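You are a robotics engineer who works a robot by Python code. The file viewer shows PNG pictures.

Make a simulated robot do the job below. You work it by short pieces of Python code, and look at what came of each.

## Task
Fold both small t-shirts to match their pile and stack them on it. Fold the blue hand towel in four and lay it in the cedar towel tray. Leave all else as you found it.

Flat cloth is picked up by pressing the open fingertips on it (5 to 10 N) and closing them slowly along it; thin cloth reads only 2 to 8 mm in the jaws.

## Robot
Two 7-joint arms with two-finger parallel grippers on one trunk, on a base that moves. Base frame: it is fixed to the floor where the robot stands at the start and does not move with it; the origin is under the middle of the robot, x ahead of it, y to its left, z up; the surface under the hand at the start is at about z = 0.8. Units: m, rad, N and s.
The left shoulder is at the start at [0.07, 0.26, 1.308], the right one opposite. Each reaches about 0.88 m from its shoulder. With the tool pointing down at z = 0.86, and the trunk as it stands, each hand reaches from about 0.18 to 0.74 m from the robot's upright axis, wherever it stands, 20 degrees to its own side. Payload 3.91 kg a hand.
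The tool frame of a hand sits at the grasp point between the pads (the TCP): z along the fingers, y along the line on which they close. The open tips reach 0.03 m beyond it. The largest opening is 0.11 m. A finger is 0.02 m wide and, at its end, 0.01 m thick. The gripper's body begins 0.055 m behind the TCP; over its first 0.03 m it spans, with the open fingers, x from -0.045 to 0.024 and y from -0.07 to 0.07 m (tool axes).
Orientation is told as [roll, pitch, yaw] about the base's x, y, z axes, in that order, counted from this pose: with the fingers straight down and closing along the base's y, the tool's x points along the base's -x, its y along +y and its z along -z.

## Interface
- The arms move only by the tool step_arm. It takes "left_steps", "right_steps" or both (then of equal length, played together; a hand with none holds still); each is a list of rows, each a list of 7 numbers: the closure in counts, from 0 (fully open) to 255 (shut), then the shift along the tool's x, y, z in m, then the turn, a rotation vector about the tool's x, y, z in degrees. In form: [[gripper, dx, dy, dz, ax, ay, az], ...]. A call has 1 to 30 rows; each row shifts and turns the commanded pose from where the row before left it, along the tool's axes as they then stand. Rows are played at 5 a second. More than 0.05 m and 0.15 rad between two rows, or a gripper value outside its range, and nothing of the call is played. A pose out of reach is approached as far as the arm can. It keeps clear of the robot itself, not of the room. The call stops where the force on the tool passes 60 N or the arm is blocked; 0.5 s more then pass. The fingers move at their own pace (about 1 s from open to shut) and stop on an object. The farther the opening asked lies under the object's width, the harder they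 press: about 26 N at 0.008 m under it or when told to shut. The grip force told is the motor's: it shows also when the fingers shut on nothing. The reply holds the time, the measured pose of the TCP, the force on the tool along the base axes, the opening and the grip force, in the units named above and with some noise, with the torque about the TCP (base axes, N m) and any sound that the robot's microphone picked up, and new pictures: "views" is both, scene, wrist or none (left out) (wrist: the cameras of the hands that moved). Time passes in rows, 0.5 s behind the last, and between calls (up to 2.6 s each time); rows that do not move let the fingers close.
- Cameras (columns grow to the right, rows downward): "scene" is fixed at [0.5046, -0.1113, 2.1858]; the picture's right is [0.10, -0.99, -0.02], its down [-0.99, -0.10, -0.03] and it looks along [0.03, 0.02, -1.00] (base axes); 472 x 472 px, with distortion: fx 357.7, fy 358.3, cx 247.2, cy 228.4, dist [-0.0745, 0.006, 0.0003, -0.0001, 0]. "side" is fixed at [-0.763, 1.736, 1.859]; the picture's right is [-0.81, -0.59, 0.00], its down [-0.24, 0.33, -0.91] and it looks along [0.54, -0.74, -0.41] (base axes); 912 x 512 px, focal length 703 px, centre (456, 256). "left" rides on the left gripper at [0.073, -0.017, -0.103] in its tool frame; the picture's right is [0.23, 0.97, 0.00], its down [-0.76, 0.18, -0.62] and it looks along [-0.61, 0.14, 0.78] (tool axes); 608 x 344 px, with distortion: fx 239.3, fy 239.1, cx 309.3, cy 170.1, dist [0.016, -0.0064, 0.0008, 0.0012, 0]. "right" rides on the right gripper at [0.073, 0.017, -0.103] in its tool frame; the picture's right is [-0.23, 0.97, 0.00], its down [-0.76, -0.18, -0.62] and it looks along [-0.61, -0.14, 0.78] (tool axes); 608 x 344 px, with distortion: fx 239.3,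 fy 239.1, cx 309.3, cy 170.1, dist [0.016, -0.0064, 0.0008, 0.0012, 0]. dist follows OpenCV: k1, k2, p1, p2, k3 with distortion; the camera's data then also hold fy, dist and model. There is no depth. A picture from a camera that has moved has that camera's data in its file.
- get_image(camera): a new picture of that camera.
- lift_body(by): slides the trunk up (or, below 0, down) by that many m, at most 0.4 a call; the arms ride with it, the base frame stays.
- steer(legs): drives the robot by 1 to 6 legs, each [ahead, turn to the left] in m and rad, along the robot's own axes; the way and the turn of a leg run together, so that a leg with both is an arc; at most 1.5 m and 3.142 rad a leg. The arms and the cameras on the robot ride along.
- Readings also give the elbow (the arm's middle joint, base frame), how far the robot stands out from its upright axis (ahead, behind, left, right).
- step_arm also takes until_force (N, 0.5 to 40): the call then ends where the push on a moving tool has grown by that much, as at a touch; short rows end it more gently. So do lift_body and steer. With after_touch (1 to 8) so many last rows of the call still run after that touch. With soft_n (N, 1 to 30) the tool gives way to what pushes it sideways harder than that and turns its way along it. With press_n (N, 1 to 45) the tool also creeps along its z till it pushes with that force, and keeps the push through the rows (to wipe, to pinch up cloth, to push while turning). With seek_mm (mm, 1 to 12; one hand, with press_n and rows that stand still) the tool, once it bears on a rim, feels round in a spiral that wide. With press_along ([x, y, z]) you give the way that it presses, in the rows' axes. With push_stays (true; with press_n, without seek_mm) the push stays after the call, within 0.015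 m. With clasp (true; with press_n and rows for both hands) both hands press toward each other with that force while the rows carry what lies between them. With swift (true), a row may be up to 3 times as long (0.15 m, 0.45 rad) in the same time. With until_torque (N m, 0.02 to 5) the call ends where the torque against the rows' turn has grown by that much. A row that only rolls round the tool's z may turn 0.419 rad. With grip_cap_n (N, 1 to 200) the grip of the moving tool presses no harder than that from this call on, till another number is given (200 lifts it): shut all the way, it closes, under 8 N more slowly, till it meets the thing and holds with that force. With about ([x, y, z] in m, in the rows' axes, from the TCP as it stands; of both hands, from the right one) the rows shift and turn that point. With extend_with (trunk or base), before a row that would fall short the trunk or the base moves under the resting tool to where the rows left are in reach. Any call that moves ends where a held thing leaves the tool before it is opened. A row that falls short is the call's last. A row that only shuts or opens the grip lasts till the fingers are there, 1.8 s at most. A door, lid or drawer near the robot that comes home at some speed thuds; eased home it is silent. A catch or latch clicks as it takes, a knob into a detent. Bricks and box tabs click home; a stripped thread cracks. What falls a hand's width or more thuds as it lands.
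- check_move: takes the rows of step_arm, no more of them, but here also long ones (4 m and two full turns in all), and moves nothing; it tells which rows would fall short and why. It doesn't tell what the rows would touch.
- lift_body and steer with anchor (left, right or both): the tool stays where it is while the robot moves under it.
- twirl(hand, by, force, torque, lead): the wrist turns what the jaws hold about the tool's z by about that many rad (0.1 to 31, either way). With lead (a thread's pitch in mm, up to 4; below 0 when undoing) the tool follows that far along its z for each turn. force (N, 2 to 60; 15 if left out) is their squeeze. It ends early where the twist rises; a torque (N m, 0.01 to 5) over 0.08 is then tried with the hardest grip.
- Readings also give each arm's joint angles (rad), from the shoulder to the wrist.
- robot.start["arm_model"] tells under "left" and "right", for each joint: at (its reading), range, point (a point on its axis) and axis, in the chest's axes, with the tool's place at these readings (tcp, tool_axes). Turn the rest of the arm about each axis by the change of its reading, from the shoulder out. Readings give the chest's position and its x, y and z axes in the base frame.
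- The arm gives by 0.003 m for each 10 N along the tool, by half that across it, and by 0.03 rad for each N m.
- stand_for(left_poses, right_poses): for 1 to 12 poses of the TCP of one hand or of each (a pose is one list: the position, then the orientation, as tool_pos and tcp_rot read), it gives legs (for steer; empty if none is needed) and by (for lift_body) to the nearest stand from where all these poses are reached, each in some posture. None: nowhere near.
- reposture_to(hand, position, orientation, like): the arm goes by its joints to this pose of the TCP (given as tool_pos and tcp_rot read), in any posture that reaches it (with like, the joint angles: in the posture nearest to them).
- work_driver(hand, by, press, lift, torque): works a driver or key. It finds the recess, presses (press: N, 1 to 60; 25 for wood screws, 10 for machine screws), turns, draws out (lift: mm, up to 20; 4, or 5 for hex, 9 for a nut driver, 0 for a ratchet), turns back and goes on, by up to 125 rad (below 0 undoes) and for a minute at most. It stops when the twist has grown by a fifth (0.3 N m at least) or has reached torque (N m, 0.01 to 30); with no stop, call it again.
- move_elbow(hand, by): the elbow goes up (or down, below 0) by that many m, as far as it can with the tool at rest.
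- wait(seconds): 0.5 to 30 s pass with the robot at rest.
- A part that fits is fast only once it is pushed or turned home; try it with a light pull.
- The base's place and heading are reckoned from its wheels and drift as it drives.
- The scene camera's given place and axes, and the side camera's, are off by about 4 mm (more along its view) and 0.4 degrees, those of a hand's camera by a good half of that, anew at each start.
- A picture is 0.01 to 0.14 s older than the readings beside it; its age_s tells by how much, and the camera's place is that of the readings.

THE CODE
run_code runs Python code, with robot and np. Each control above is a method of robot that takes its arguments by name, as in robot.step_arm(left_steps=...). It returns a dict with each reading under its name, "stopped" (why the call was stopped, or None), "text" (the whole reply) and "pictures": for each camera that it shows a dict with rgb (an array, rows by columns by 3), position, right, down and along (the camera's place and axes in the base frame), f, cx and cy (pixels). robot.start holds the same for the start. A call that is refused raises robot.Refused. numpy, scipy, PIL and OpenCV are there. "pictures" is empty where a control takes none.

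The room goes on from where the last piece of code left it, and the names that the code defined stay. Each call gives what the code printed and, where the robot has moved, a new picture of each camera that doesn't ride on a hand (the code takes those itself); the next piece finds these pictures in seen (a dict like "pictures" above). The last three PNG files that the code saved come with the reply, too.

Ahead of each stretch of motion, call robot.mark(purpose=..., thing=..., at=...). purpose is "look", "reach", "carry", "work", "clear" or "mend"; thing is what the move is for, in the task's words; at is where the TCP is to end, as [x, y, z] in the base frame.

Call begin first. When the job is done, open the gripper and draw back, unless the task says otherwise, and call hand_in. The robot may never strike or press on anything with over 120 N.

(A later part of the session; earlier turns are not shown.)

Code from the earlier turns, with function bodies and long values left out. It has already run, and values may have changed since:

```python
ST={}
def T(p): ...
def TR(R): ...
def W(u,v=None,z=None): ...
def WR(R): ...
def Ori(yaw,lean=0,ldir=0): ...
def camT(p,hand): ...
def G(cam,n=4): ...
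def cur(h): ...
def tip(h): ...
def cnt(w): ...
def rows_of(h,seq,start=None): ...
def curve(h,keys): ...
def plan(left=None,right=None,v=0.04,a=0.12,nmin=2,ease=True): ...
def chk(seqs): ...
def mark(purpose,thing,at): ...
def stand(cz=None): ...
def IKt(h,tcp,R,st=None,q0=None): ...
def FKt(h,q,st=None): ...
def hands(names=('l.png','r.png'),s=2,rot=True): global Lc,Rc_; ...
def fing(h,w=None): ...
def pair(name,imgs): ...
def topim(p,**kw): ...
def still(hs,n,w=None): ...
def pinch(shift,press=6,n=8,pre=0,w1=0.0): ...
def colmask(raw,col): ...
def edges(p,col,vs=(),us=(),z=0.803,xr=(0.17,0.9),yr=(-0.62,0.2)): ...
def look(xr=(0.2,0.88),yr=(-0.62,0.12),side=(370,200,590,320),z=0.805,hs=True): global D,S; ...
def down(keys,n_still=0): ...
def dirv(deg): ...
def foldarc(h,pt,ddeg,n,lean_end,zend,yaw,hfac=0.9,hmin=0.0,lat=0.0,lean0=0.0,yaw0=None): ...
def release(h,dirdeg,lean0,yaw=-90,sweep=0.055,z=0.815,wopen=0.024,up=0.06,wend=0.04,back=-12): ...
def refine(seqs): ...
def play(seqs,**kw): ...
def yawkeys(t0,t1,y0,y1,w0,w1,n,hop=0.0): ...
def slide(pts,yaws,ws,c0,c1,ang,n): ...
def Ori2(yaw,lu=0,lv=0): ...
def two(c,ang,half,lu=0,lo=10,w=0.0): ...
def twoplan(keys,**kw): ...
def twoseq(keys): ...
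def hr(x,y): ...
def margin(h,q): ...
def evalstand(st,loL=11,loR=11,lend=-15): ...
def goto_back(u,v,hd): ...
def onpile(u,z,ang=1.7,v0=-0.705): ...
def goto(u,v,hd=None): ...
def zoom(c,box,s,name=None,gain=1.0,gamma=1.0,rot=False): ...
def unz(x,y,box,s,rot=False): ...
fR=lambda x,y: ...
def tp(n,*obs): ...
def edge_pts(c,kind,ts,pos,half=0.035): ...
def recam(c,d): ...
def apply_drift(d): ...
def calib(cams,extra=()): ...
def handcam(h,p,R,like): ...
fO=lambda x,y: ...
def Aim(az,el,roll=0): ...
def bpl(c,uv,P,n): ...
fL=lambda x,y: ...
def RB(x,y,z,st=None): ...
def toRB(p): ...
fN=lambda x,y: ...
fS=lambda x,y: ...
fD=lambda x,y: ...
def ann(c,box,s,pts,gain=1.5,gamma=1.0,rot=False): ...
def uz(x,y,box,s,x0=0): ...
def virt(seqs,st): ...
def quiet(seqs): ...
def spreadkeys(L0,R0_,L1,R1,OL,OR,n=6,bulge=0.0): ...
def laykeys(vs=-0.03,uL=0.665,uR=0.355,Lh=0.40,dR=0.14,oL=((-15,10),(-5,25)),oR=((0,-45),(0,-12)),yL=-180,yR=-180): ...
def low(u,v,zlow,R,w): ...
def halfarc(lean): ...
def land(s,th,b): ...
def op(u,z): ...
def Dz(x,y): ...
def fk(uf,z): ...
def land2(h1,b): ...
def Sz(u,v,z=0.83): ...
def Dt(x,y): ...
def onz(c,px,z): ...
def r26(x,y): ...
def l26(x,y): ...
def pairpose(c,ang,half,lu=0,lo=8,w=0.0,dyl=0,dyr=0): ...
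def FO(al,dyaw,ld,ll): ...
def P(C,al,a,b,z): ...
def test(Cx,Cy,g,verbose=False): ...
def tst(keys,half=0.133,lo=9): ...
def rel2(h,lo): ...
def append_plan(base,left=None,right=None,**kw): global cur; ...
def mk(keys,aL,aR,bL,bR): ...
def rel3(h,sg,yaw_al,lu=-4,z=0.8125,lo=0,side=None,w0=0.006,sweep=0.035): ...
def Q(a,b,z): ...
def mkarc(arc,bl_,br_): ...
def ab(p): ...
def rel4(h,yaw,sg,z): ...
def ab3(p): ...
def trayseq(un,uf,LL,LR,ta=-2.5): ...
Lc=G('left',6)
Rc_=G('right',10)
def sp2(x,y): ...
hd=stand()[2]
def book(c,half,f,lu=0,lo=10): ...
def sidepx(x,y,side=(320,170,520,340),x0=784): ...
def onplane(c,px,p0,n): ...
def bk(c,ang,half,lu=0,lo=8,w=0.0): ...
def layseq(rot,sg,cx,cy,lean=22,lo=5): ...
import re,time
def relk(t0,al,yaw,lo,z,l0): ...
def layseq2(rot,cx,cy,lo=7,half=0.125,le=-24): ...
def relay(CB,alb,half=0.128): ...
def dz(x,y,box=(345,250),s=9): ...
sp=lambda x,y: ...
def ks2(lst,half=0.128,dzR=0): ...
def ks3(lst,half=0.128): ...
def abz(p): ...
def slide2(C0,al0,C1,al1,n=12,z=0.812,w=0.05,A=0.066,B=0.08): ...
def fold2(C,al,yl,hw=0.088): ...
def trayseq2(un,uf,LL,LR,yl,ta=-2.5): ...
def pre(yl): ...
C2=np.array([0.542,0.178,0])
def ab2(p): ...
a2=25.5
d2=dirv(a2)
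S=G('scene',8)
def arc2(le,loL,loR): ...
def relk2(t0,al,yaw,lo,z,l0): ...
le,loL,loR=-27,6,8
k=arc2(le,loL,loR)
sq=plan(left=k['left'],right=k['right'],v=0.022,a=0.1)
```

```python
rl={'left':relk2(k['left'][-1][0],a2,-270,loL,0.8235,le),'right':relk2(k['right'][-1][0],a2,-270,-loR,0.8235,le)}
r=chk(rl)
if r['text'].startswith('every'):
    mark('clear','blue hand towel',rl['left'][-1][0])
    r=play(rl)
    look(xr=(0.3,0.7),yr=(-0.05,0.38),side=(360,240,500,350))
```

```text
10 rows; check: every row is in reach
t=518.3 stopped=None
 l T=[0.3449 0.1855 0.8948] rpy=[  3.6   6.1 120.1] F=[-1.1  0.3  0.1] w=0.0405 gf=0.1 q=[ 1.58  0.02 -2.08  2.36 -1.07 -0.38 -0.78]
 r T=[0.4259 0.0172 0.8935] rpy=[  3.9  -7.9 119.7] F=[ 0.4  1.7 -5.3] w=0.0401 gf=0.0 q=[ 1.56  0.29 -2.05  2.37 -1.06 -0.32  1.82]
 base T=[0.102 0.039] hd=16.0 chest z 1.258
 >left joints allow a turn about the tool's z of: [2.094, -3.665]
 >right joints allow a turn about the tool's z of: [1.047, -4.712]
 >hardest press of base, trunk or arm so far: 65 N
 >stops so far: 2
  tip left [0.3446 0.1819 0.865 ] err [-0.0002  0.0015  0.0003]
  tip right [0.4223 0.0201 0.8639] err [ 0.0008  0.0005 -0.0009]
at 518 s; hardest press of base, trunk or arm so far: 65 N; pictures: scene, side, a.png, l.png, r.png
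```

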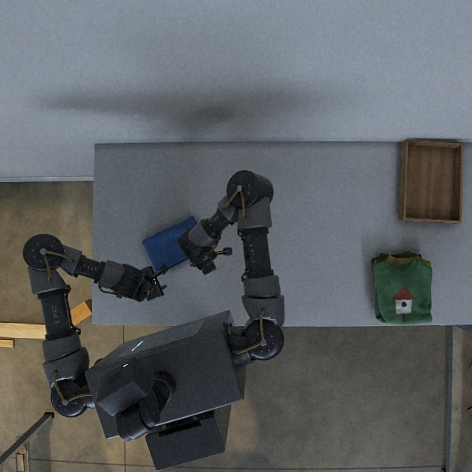

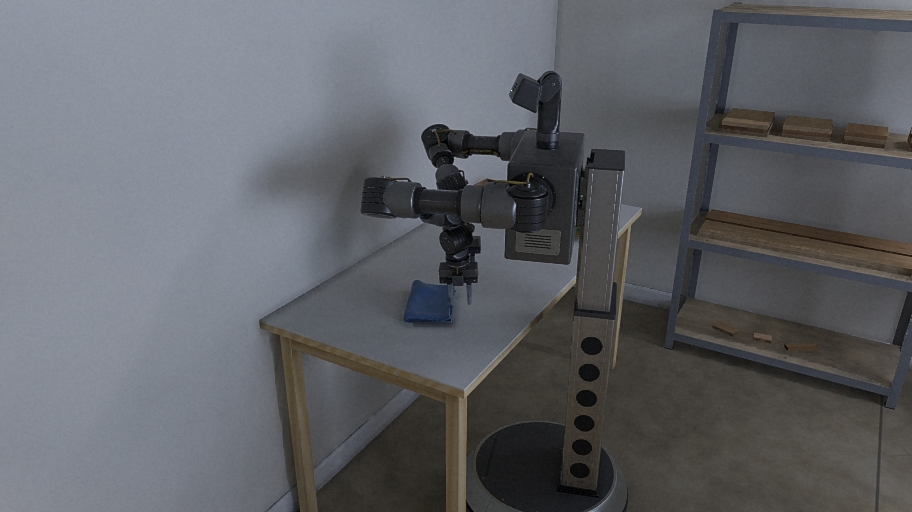

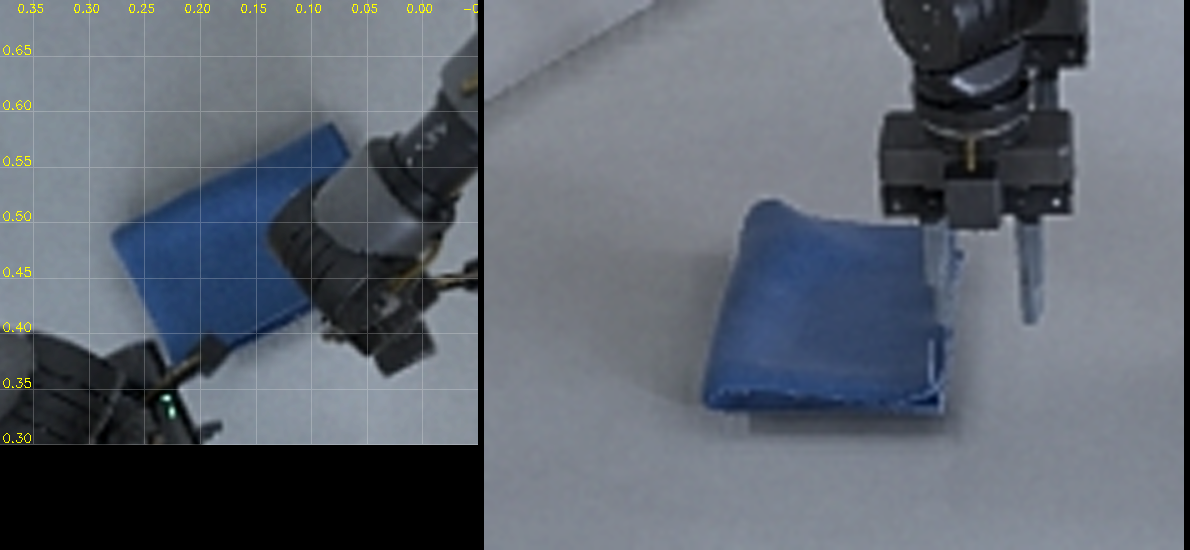

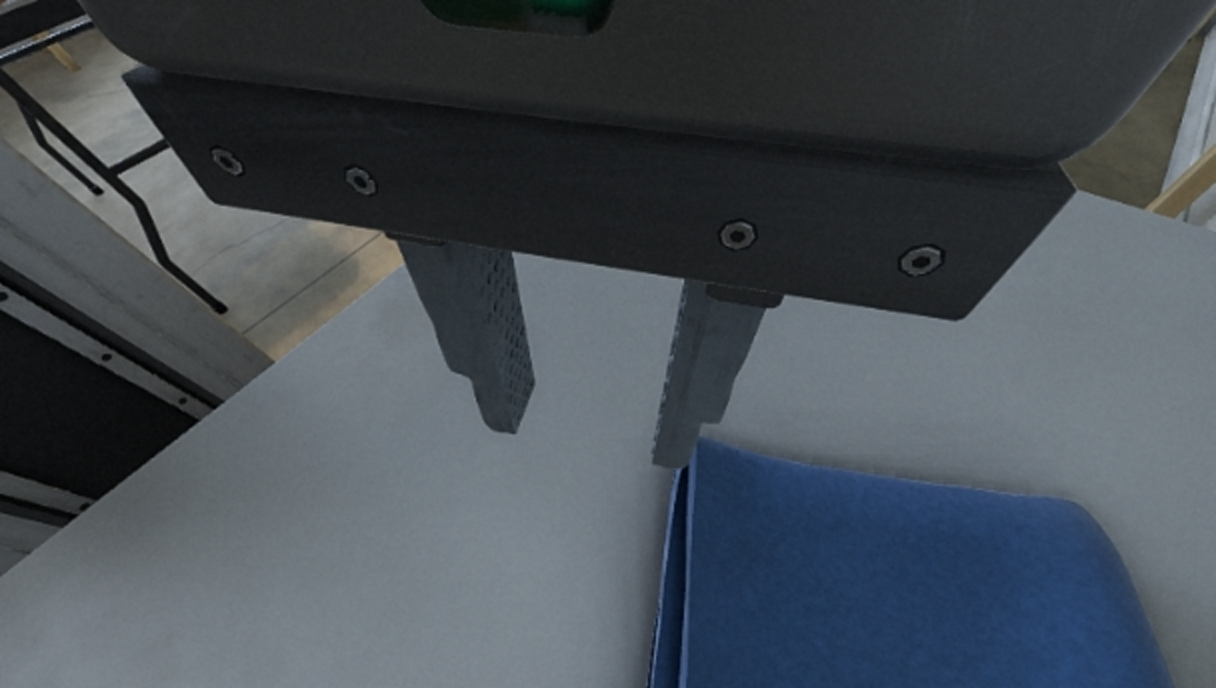

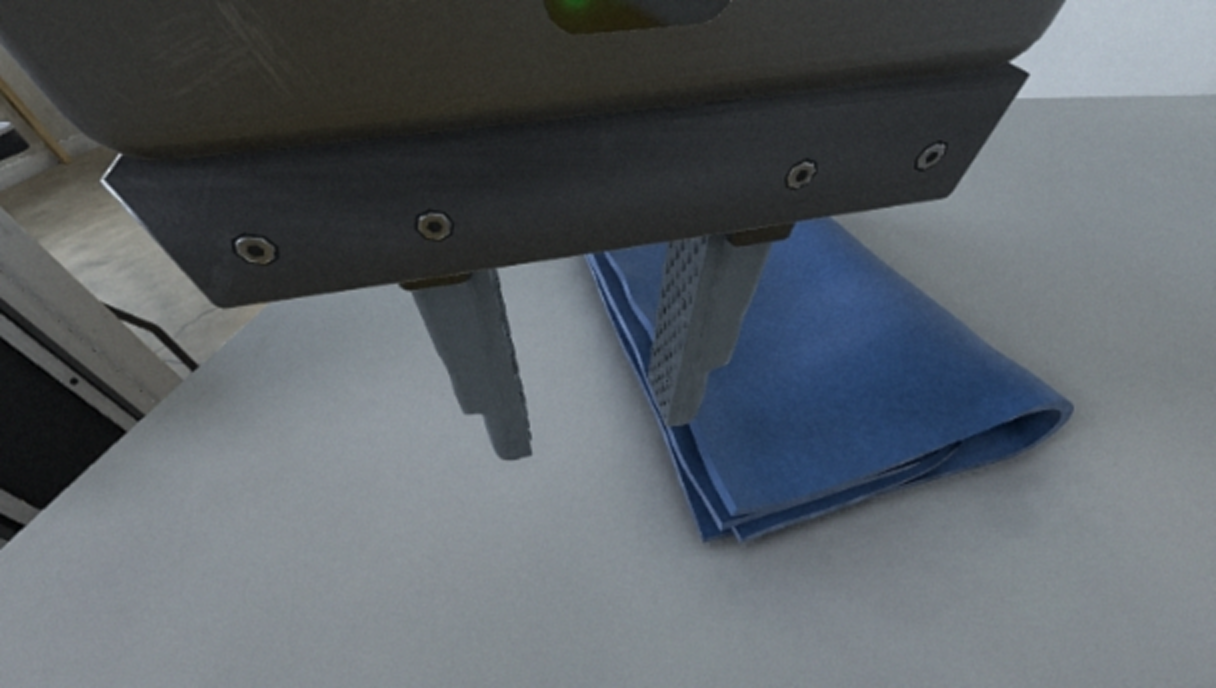

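```python
def trayseq3(un,uf,LL,LR,ta=-2.5,dy=0):
    L=[];R=[]; e=dirv(ta); s_=dirv(ta-90)
    for v,z,f,w in((-0.69,0.965,0.8,0),(-0.76,0.92,0.9,0),(-0.81,0.875,1,0),(-0.858,0.838,1,0),(-0.878,0.836,1,0.046),(-0.875,0.90,1,0.046)):
        c=np.array([0.72,-0.832,z])+s_*(-0.832-v)
        L.append((c+e*(uf-0.72),Ori2(-360+ta+dy,LL[0],LL[1]*f),w)); R.append((c+e*(un-0.72),Ori2(-360+ta+dy,LR[0],LR[1]*(1.8-f*0.8 if f<1 else 1)),w))
    return {'left':L,'right':R}
def pre2():
    c=RB(0.5,0,1.0); out={'left':[],'right':[]}
    out['left'].append((tip('left')+[0.05,0,0.1],FO(hd,-270,0,10),0)); out['right'].append((tip('right')+[0.05,0,0.1],FO(hd,-270,0,-10),0))
    for ang in (hd,hd-35):
        l=dirv(ang+90)
        out['left'].append((c+l*0.075,FO(ang,-270,0,11),0)); out['right'].append((c-l*0.075,FO(ang,-270,0,-11),0))
    return out
def short(tx): return re.sub(r'\(1 is at the shoulder\)|; another posture.*?reach\)|; no clear.*?reach\)|; the last pose is.*?reach\)|would fall short','',tx).replace('\n',' || ')[:260]
for st in ((0.155,-0.64,-24),(0.155,-0.68,-24),(0.15,-0.62,-29),(0.165,-0.70,-19)):
    for LL,LR in (((-2,14),(-16,-10)),((0,8),(-18,-8)),((-4,18),(-16,-14))):
        v_=virt(trayseq3(0.637,0.787,LL,LR),st); p_=pre2()
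        print(st,LL,LR,short(quiet({h:p_[h]+v_[h] for h in v_})))
```

```text
(0.155, -0.64, -24) (-2, 14) (-16, -10) every row is in reach
(0.155, -0.64, -24) (0, 8) (-18, -8) every row is in reach
(0.155, -0.64, -24) (-4, 18) (-16, -14) every row is in reach
(0.155, -0.68, -24) (-2, 14) (-16, -10) left hand : row 4, 5 (row 4: joint 3, 7 at its end ; short by 0.012 m and 0.035 rad
(0.155, -0.68, -24) (0, 8) (-18, -8) left hand : row 4, 5 (row 4: joint 3, 7 at its end ; short by 0.012 m and 0.035 rad
(0.155, -0.68, -24) (-4, 18) (-16, -14) left hand : row 4, 5 (row 4: joint 3, 7 at its end ; short by 0.013 m and 0.052 rad
(0.15, -0.62, -29) (-2, 14) (-16, -10) every row is in reach
(0.15, -0.62, -29) (0, 8) (-18, -8) every row is in reach
(0.15, -0.62, -29) (-4, 18) (-16, -14) every row is in reach
(0.165, -0.7, -19) (-2, 14) (-16, -10) left hand : row 4, 5 (row 4: joint 3, 7 at its end ; short by 0.012 m and 0.052 rad
(0.165, -0.7, -19) (0, 8) (-18, -8) left hand : row 4, 5 (row 4: joint 3, 7 at its end ; short by 0.012 m and 0.052 rad || right hand : row 4 (row 4: joint 5, 7 at its end ; short by 0.011 m and 0.035 rad
(0.165, -0.7, -19) (-4, 18) (-16, -14) left hand : row 4, 5 (row 4: joint 3, 7 at its end ; short by 0.012 m and 0.052 rad
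at 518 s; hardest press of base, trunk or arm so far: 65 N; pictures: scene, side
```

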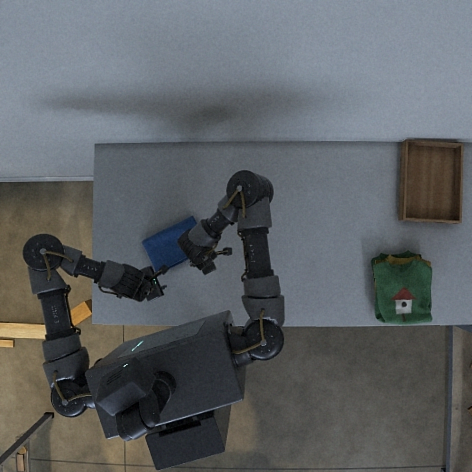

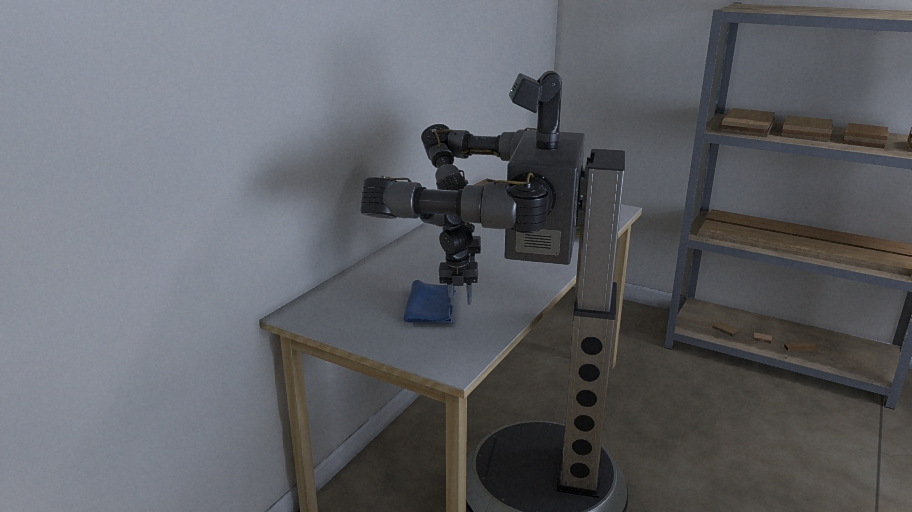

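```python
RL=FO(a2,-270,12,9); RR=FO(a2,-270,12,-10)
hl=(P(C2,a2,-0.028,0.084,0.862),RL,0.054); hr_=(P(C2,a2,-0.028,-0.066,0.862),RR,0.058)
tl,tr=tip('left'),tip('right')
sq=plan(left=[(0.5*(tl+hl[0])+[0,0,0.01],FO(a2,-270,8,8),0.05),hl],right=[(0.5*(tr+hr_[0])+[0,0,0.01],FO(a2,-270,8,-9),0.05),hr_],v=0.04)
r=chk(sq)
if r['text'].startswith('every'):
    mark('reach','blue hand towel',hl[0])
    r=play(sq)
    look(xr=(0.3,0.7),yr=(-0.05,0.38),side=(360,240,500,350))
```

```text
6 rows; check: every row is in reach
t=520.1 stopped=None
 l T=[0.4848 0.2484 0.891 ] rpy=[ 12.    8.9 120.9] F=[-0.7  0.1  0.3] w=0.0535 gf=0.1 q=[ 1.6   0.28 -2.04  1.85 -0.94  0.09 -1.46]
 r T=[0.5535 0.1044 0.8926] rpy=[ 11.8  -9.9 118.7] F=[ 0.6  2.3 -5.6] w=0.0581 gf=0.0 q=[ 1.58  0.23 -2.    1.7  -1.02  0.2   1.33]
 base T=[0.102 0.039] hd=16.0 chest z 1.259
 >left joints allow a turn about the tool's z of: [1.571, -4.538]
 >right joints allow a turn about the tool's z of: [1.745, -4.538]
 >hardest press of base, trunk or arm so far: 65 N
 >stops so far: 2
  tip left [0.4812 0.2416 0.862 ] err [ 0.0006 -0.0002  0.    ]
  tip right [0.5458 0.1065 0.8637] err [0.0007 0.0001 0.0017]
at 520 s; hardest press of base, trunk or arm so far: 65 N; pictures: scene, side, a.png, l.png, r.png
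```

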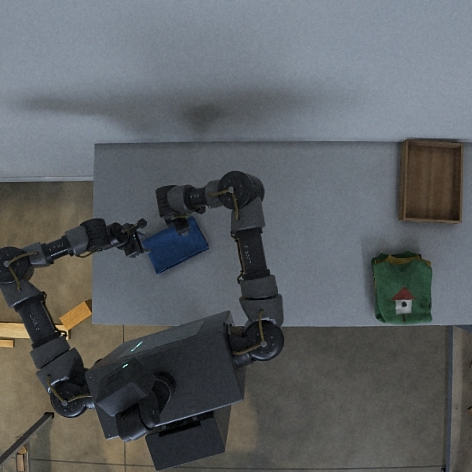

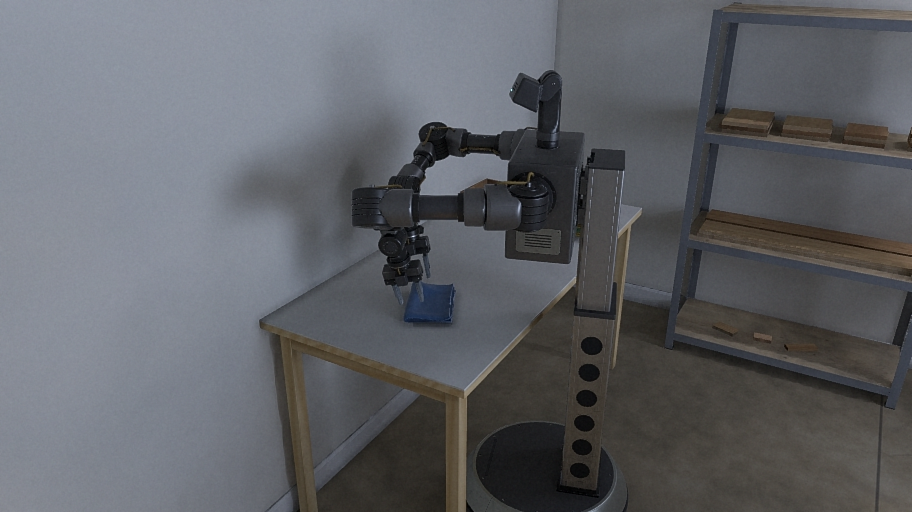

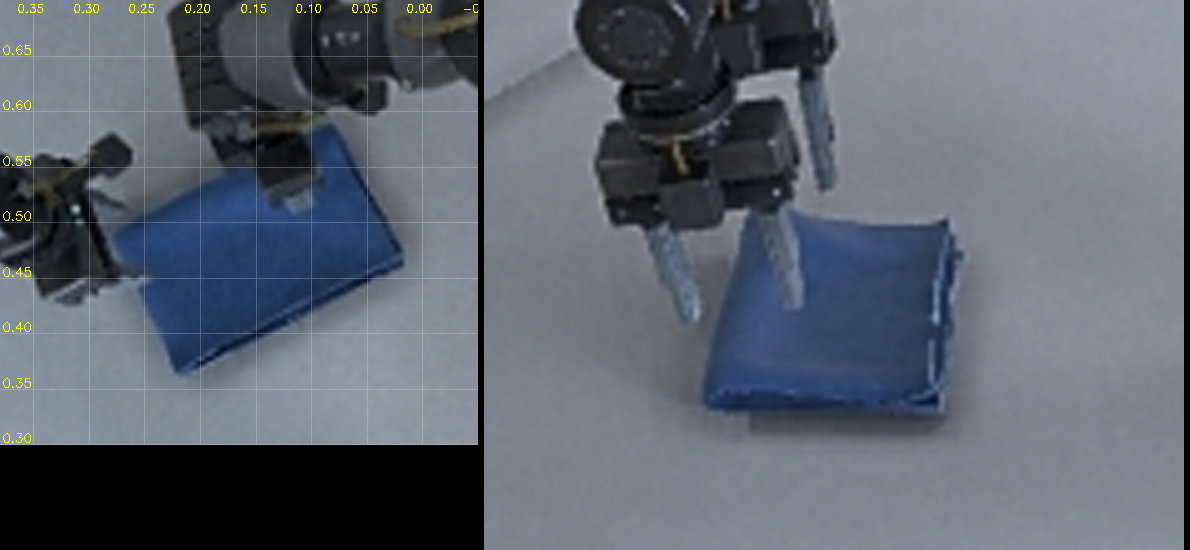

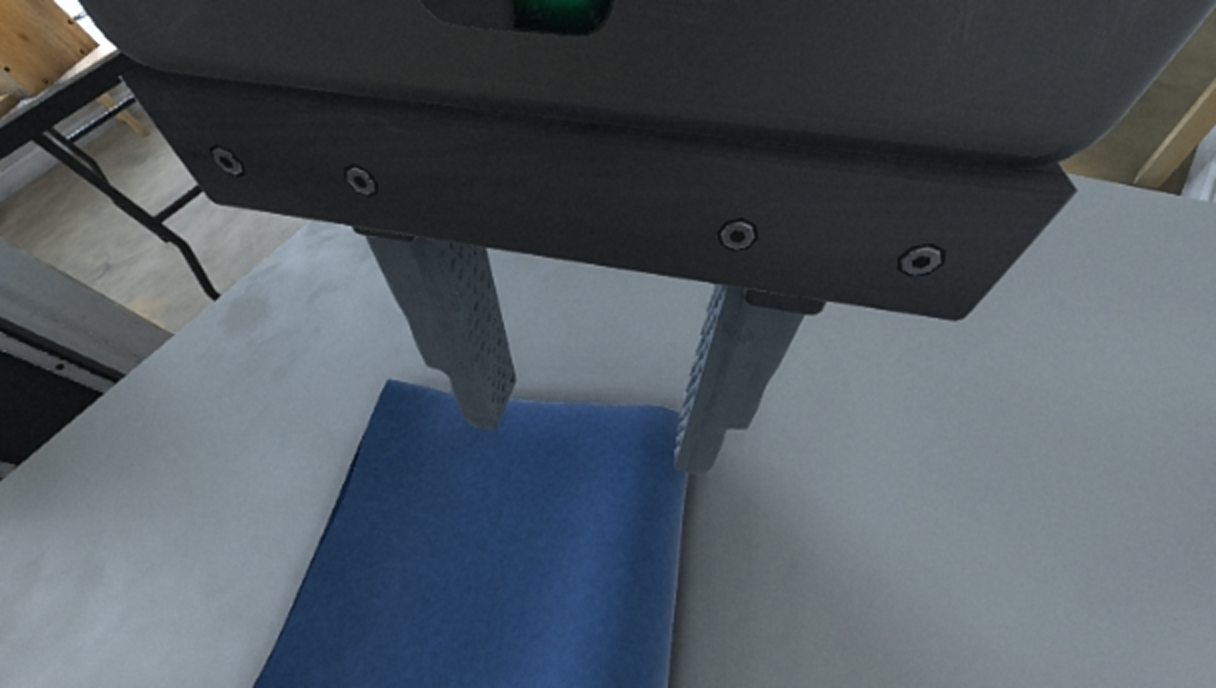

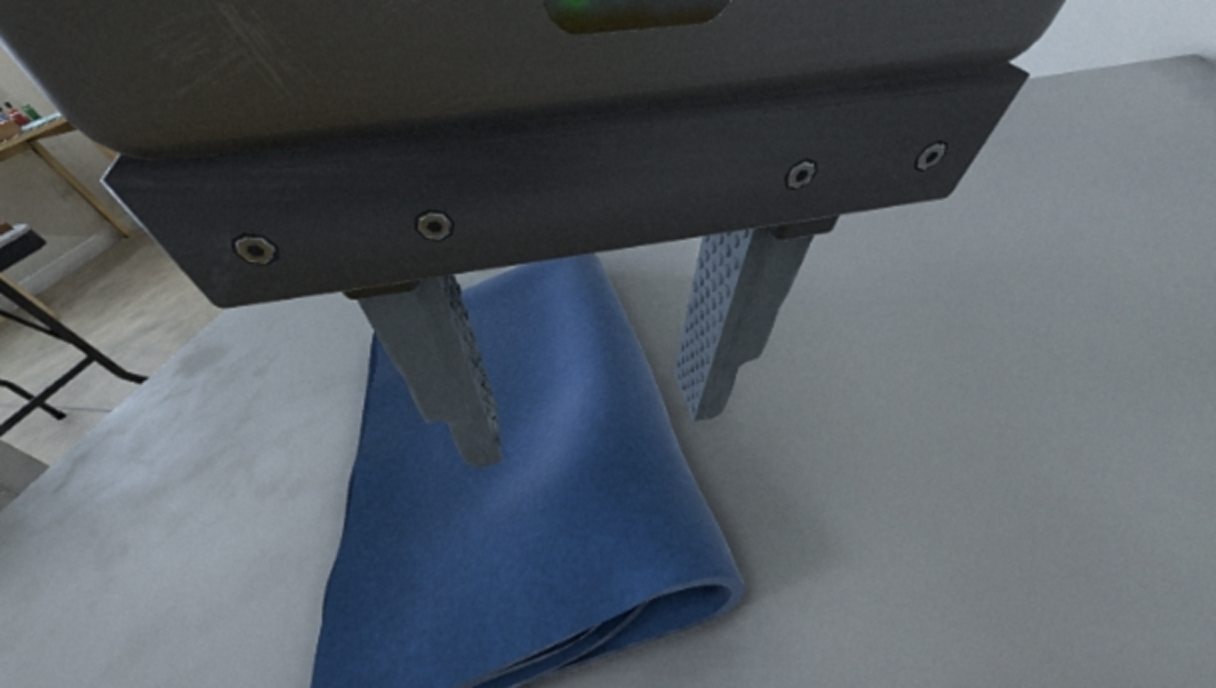

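```python
for nm,c,q,z in (('rollL',Lc,(686,490),0.813),('rollL2',Lc,(668,670),0.813),('sideL',Lc,(600,404),0.82),('nearL',Lc,(388,380),0.822),
   ('rollR',Rc_,(742,590),0.818),('rollR2',Rc_,(690,470),0.816),('rollR3',Rc_,(650,360),0.815),('sideR',Rc_,(650,640),0.803),('nearR',Rc_,(322,620),0.82)):
    p=onz(c,hr(*q),z); print(nm,p.round(4),ab2(p))
```

```text
rollL [0.5039 0.2497 0.813 ] [-0.0035  0.0811  0.813 ]
rollL2 [0.5296 0.1983 0.813 ] [-0.0025  0.0236  0.813 ]
sideL [0.4567 0.2587 0.82  ] [-0.0423  0.1096  0.82  ]
nearL [0.3593 0.2128 0.822 ] [-0.1499  0.1101  0.822 ]
rollR [0.5884 0.0788 0.818 ] [-8.000e-04 -1.095e-01  8.180e-01]
rollR2 [0.5685 0.1204 0.816 ] [-0.0009 -0.0634  0.816 ]
rollR3 [0.544  0.1789 0.815 ] [ 2.20e-03 -1.00e-04  8.15e-01]
sideR [0.5591 0.0638 0.803 ] [-0.0338 -0.1104  0.803 ]
nearR [0.4444 0.0468 0.82  ] [-0.1445 -0.0764  0.82  ]
at 520 s; hardest press of base, trunk or arm so far: 65 N; pictures: none, as the robot has not moved
```

```python
RL=FO(a2,-270,13,9); RR=FO(a2,-270,12.5,-10)
pL=P(C2,a2,-0.0235,0.084,0.8145); pR=P(C2,a2,-0.0235,-0.066,0.8145)
sq=plan(left=[(pL+d2*0.003+[0,0,0.022],RL,0.054),(pL,RL,0.054)],right=[(pR+d2*0.003+[0,0,0.022],RR,0.058),(pR,RR,0.058)],v=0.016)
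r=chk(sq)
if r['text'].startswith('every'):
    mark('reach','blue hand towel',pL)
    r=play(sq); hands()
```

```text
5 rows; check: every row is in reach
t=521.5 stopped=None
 l T=[0.4884 0.2506 0.8433] rpy=[ 13.2   8.9 121.1] F=[-0.6  0.3  0.2] w=0.0535 gf=0.0 q=[ 1.5   0.26 -2.08  1.73 -0.9   0.08 -1.55]
 r T=[0.5563 0.1058 0.8431] rpy=[ 12.6  -9.9 118.6] F=[ 0.8  2.2 -5.2] w=0.0581 gf=0.0 q=[ 1.49  0.2  -2.04  1.58 -0.99  0.18  1.25]
 base T=[0.102 0.039] hd=16.0 chest z 1.259
 >left joints allow a turn about the tool's z of: [1.571, -4.712]
 >right joints allow a turn about the tool's z of: [1.92, -4.363]
 >hardest press of base, trunk or arm so far: 65 N
 >stops so far: 2
  tip left [0.4844 0.2435 0.8144] err [-0.0003 -0.0002 -0.0001]
  tip right [0.5483 0.1077 0.8143] err [-0.0009 -0.0006 -0.0002]
at 521 s; hardest press of base, trunk or arm so far: 65 N; pictures: scene, side, l.png, r.png
```

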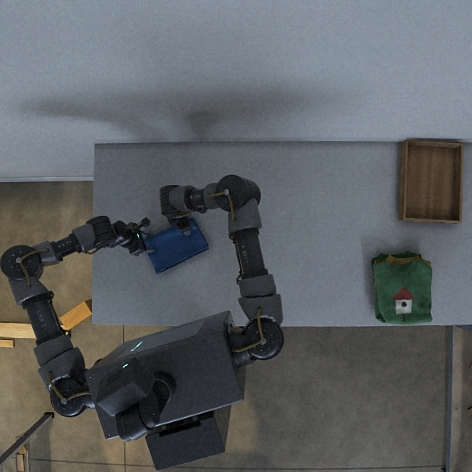

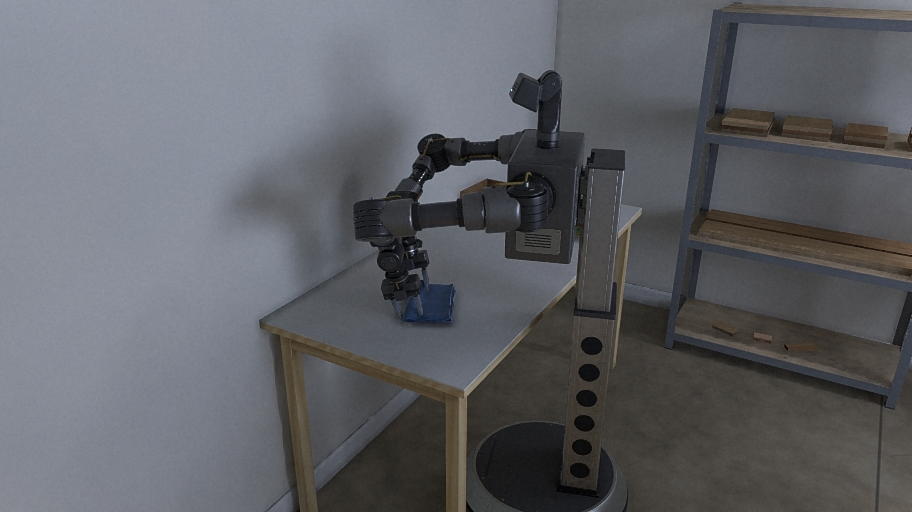

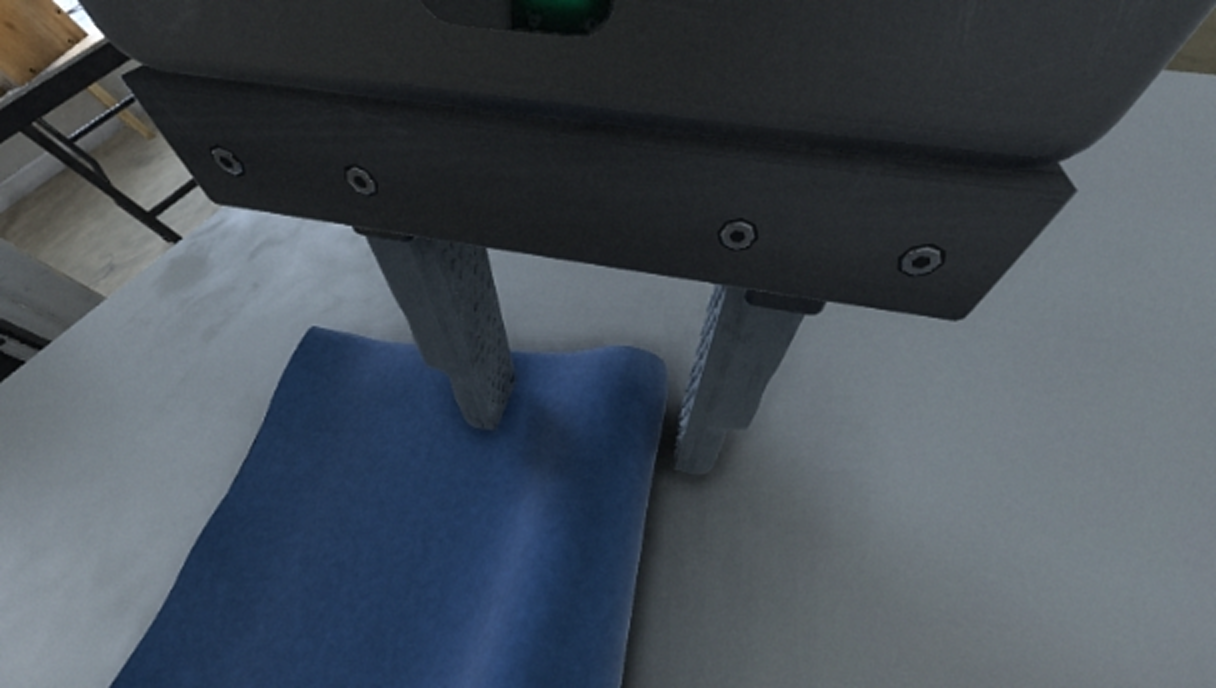

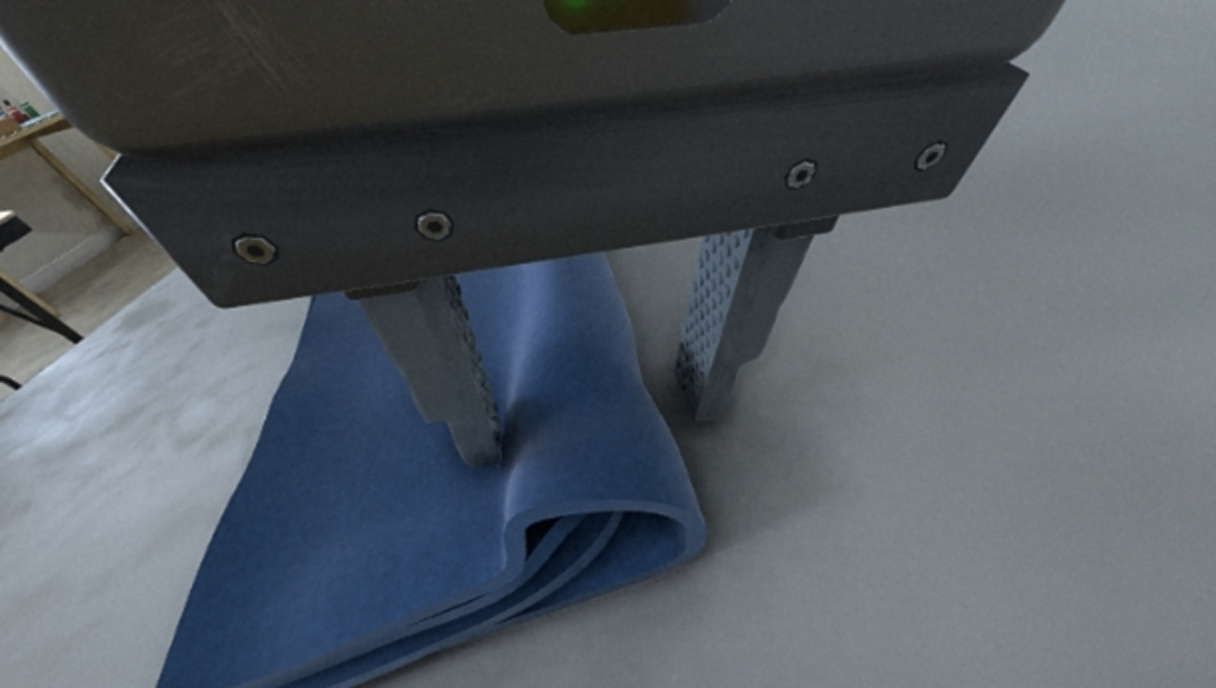

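```python
r=pinch({'left':-d2*0.017+[0,0,0.002],'right':-d2*0.019+[0,0,0.002]},press=3.5,n=9,pre=2)
look(xr=(0.3,0.7),yr=(-0.05,0.38),side=(360,240,500,350))
```

```text
t=524.2 stopped=None
 l T=[0.4731 0.2426 0.8435] rpy=[ 13.4   9.2 121.1] F=[0.4 0.2 3.6] w=0.0130 gf=24.4 q=[ 1.49  0.27 -2.07  1.79 -0.9   0.04 -1.52]
 r T=[0.5383 0.0995 0.84  ] rpy=[ 12.3 -10.2 118.6] F=[2.5 3.8 3.5] w=0.0176 gf=24.5 q=[ 1.47  0.22 -2.03  1.66 -0.98  0.12  1.29]
 base T=[0.102 0.039] hd=16.0 chest z 1.259
 >left joints allow a turn about the tool's z of: [1.571, -4.538]
 >right joints allow a turn about the tool's z of: [1.745, -4.538]
 >hardest press of base, trunk or arm so far: 65 N
 >stops so far: 2
[array([0.469 , 0.2353, 0.8147]), array([0.5303, 0.1016, 0.8112])]
at 524 s; hardest press of base, trunk or arm so far: 65 N; pictures: scene, side, a.png, l.png, r.png
```

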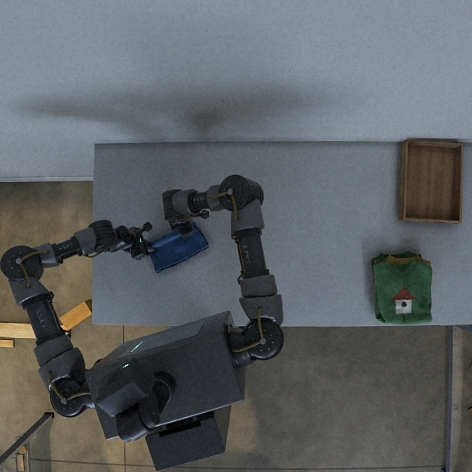

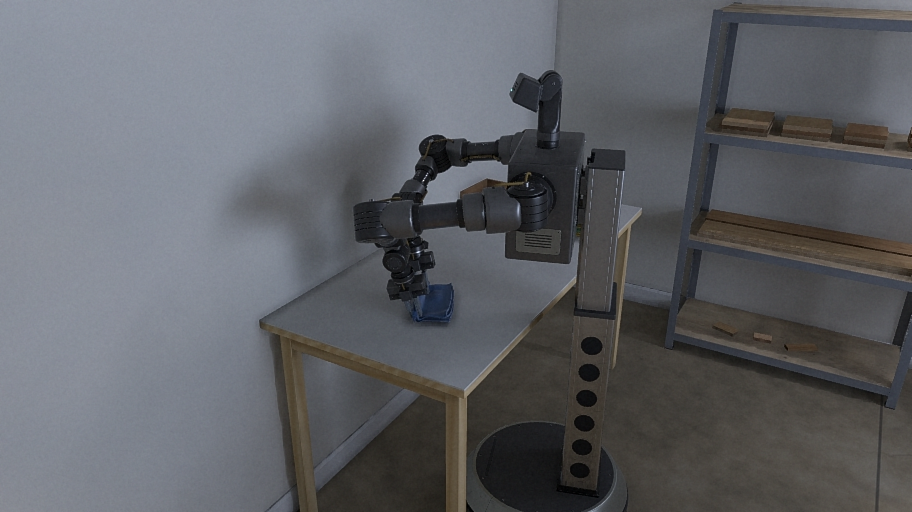

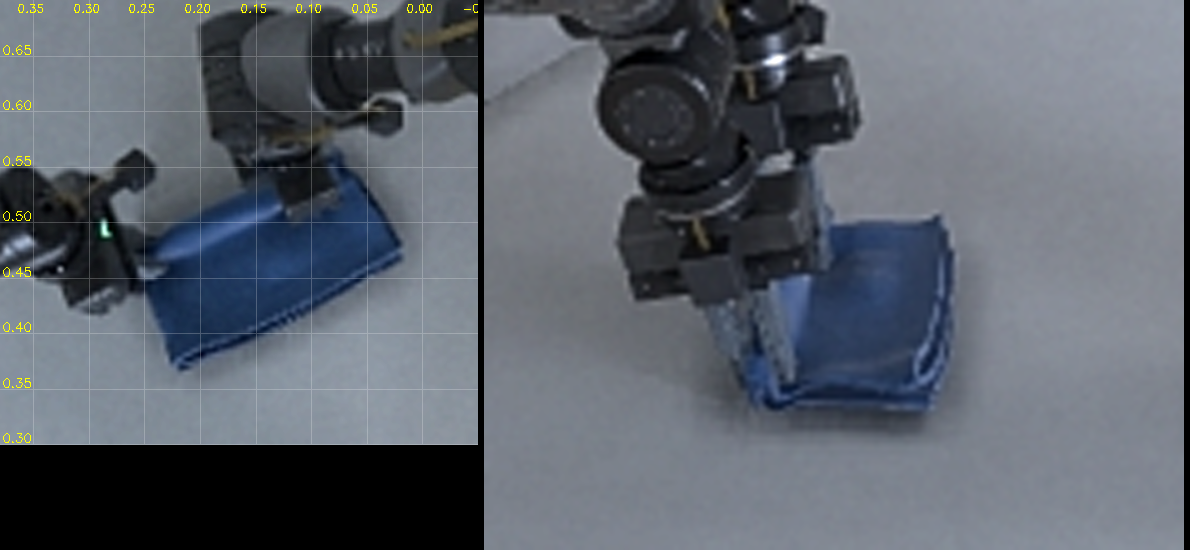

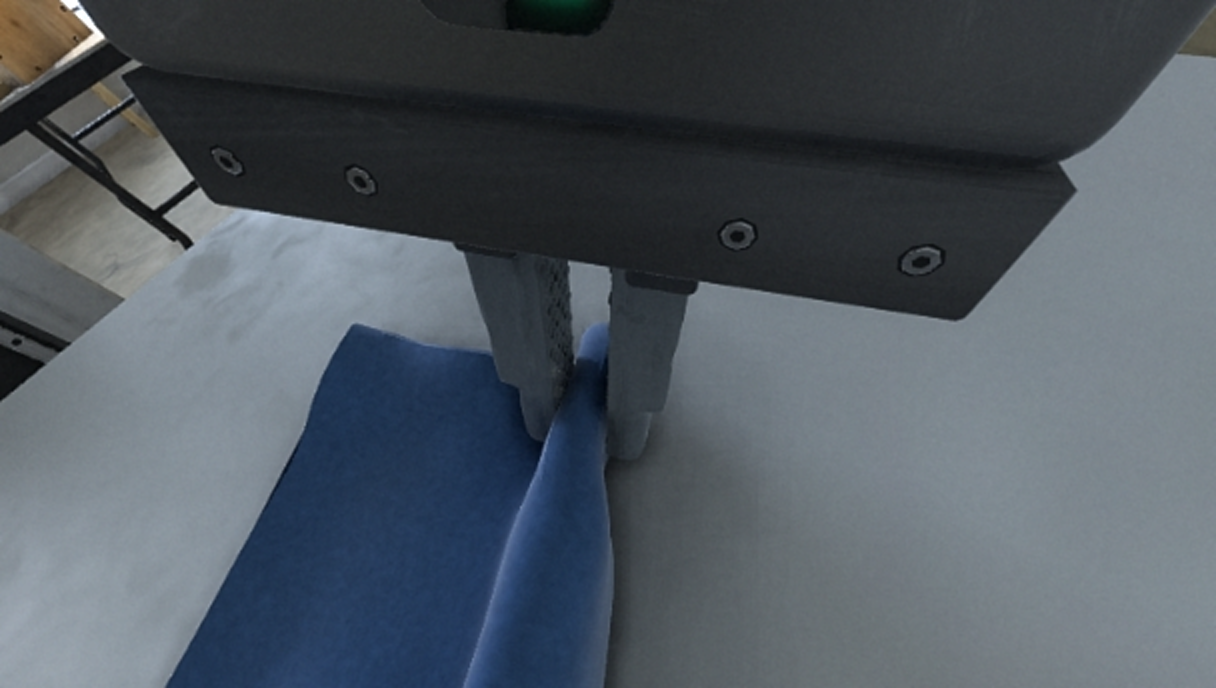

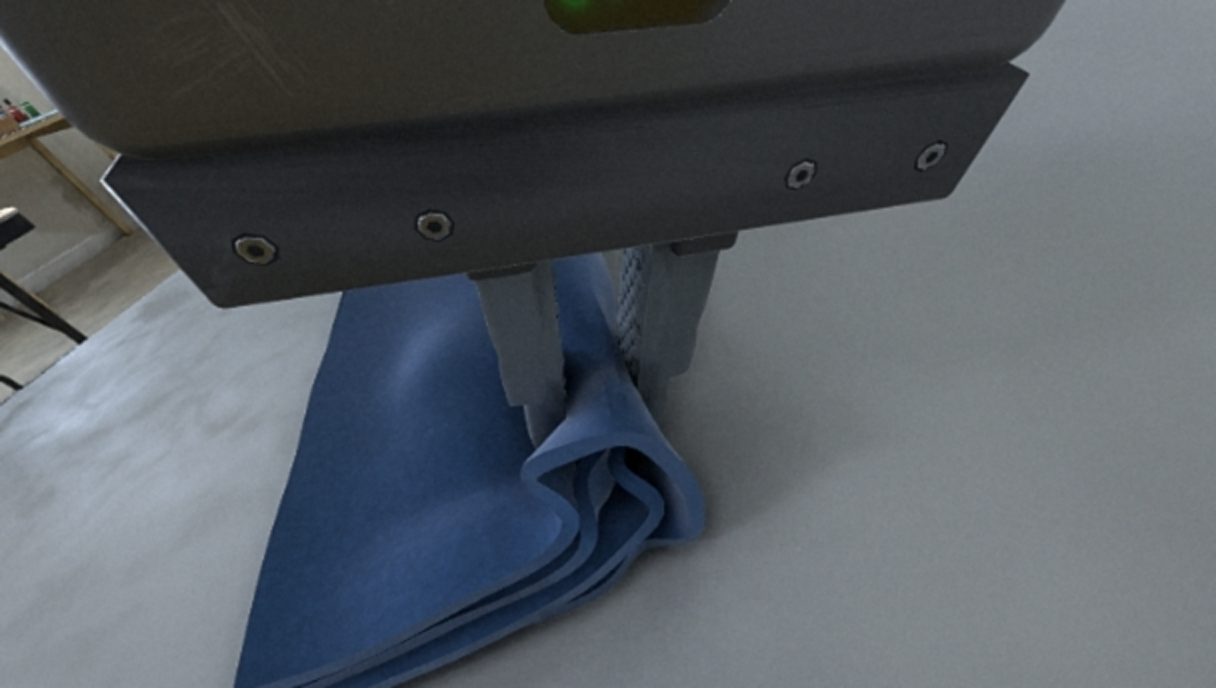

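```python
tl,tr=tip('left'),tip('right'); half=np.linalg.norm((tl-tr)[:2])/2; c0=0.5*(tl+tr); print(half)
def pr(c,ang,lu=0,loL=8,loR=11,w=0.0):
    c=np.array(c,float); l=dirv(ang+90)
    return (c+l*half,FO(ang,-270,lu,loL),w),(c-l*half,FO(ang,-270,lu,-loR),w)
a0=np.degrees(np.arctan2(*(tl-tr)[1::-1]))-90; print(a0)
ks=[pr(c0+[0,0,0.022],a0,12,9,10),pr(c0-d2*0.015+[0,0,0.075],a0,9,9,10),pr(c0-d2*0.015+[0,0,0.14],a0-3,5),pr(RB(0.44,0.0,1.065),hd-12,2)]
sq=plan(left=[k_[0] for k_ in ks],right=[k_[1] for k_ in ks],v=0.03)
r=chk(sq)
if r['text'].startswith('every'):
    mark('carry','blue hand towel',ks[-1][0][0])
    r=play(sq); print(ST['stands out'],T(ST['left_elbow']),T(ST['right_elbow']))
    look(xr=(0.3,0.7),yr=(-0.05,0.38),side=(340,180,500,330))
```

```text
0.07355713049640994
24.651593567544182
11 rows; check: every row is in reach
t=527.0 stopped=None
 l T=[0.5152 0.2456 1.0944] rpy=[ 2.   7.8 99.9] F=[-0.9 -0.2 -0.1] w=0.0122 gf=23.2 q=[ 2.02  0.27 -1.86  1.94 -1.12  0.39 -1.64]
 r T=[0.5304 0.0913 1.092 ] rpy=[  2.1 -10.5  99.9] F=[-0.1  1.4 -5.1] w=0.0149 gf=23.8 q=[ 1.96  0.36 -1.73  2.14 -1.17  0.24  2.04]
 base T=[0.102 0.039] hd=16.0 chest z 1.258
 >left joints allow a turn about the tool's z of: [1.396, -4.712]
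 >right joints allow a turn about the tool's z of: [0.873, -5.061]
 >hardest press of base, trunk or arm so far: 65 N
 >stops so far: 2
  tip left [0.5146 0.2414 1.0647] err [-0.0009 -0.0016 -0.0003]
  tip right [0.5287 0.0967 1.0625] err [-0.0004  0.0001 -0.0025]
[0.52, 0.28, 0.4, 0.43] [0.39321107 0.48211363 1.411     ] [ 0.60168379 -0.18483548  1.391     ]
at 528 s; hardest press of base, trunk or arm so far: 65 N; pictures: scene, side, a.png, l.png, r.png
```

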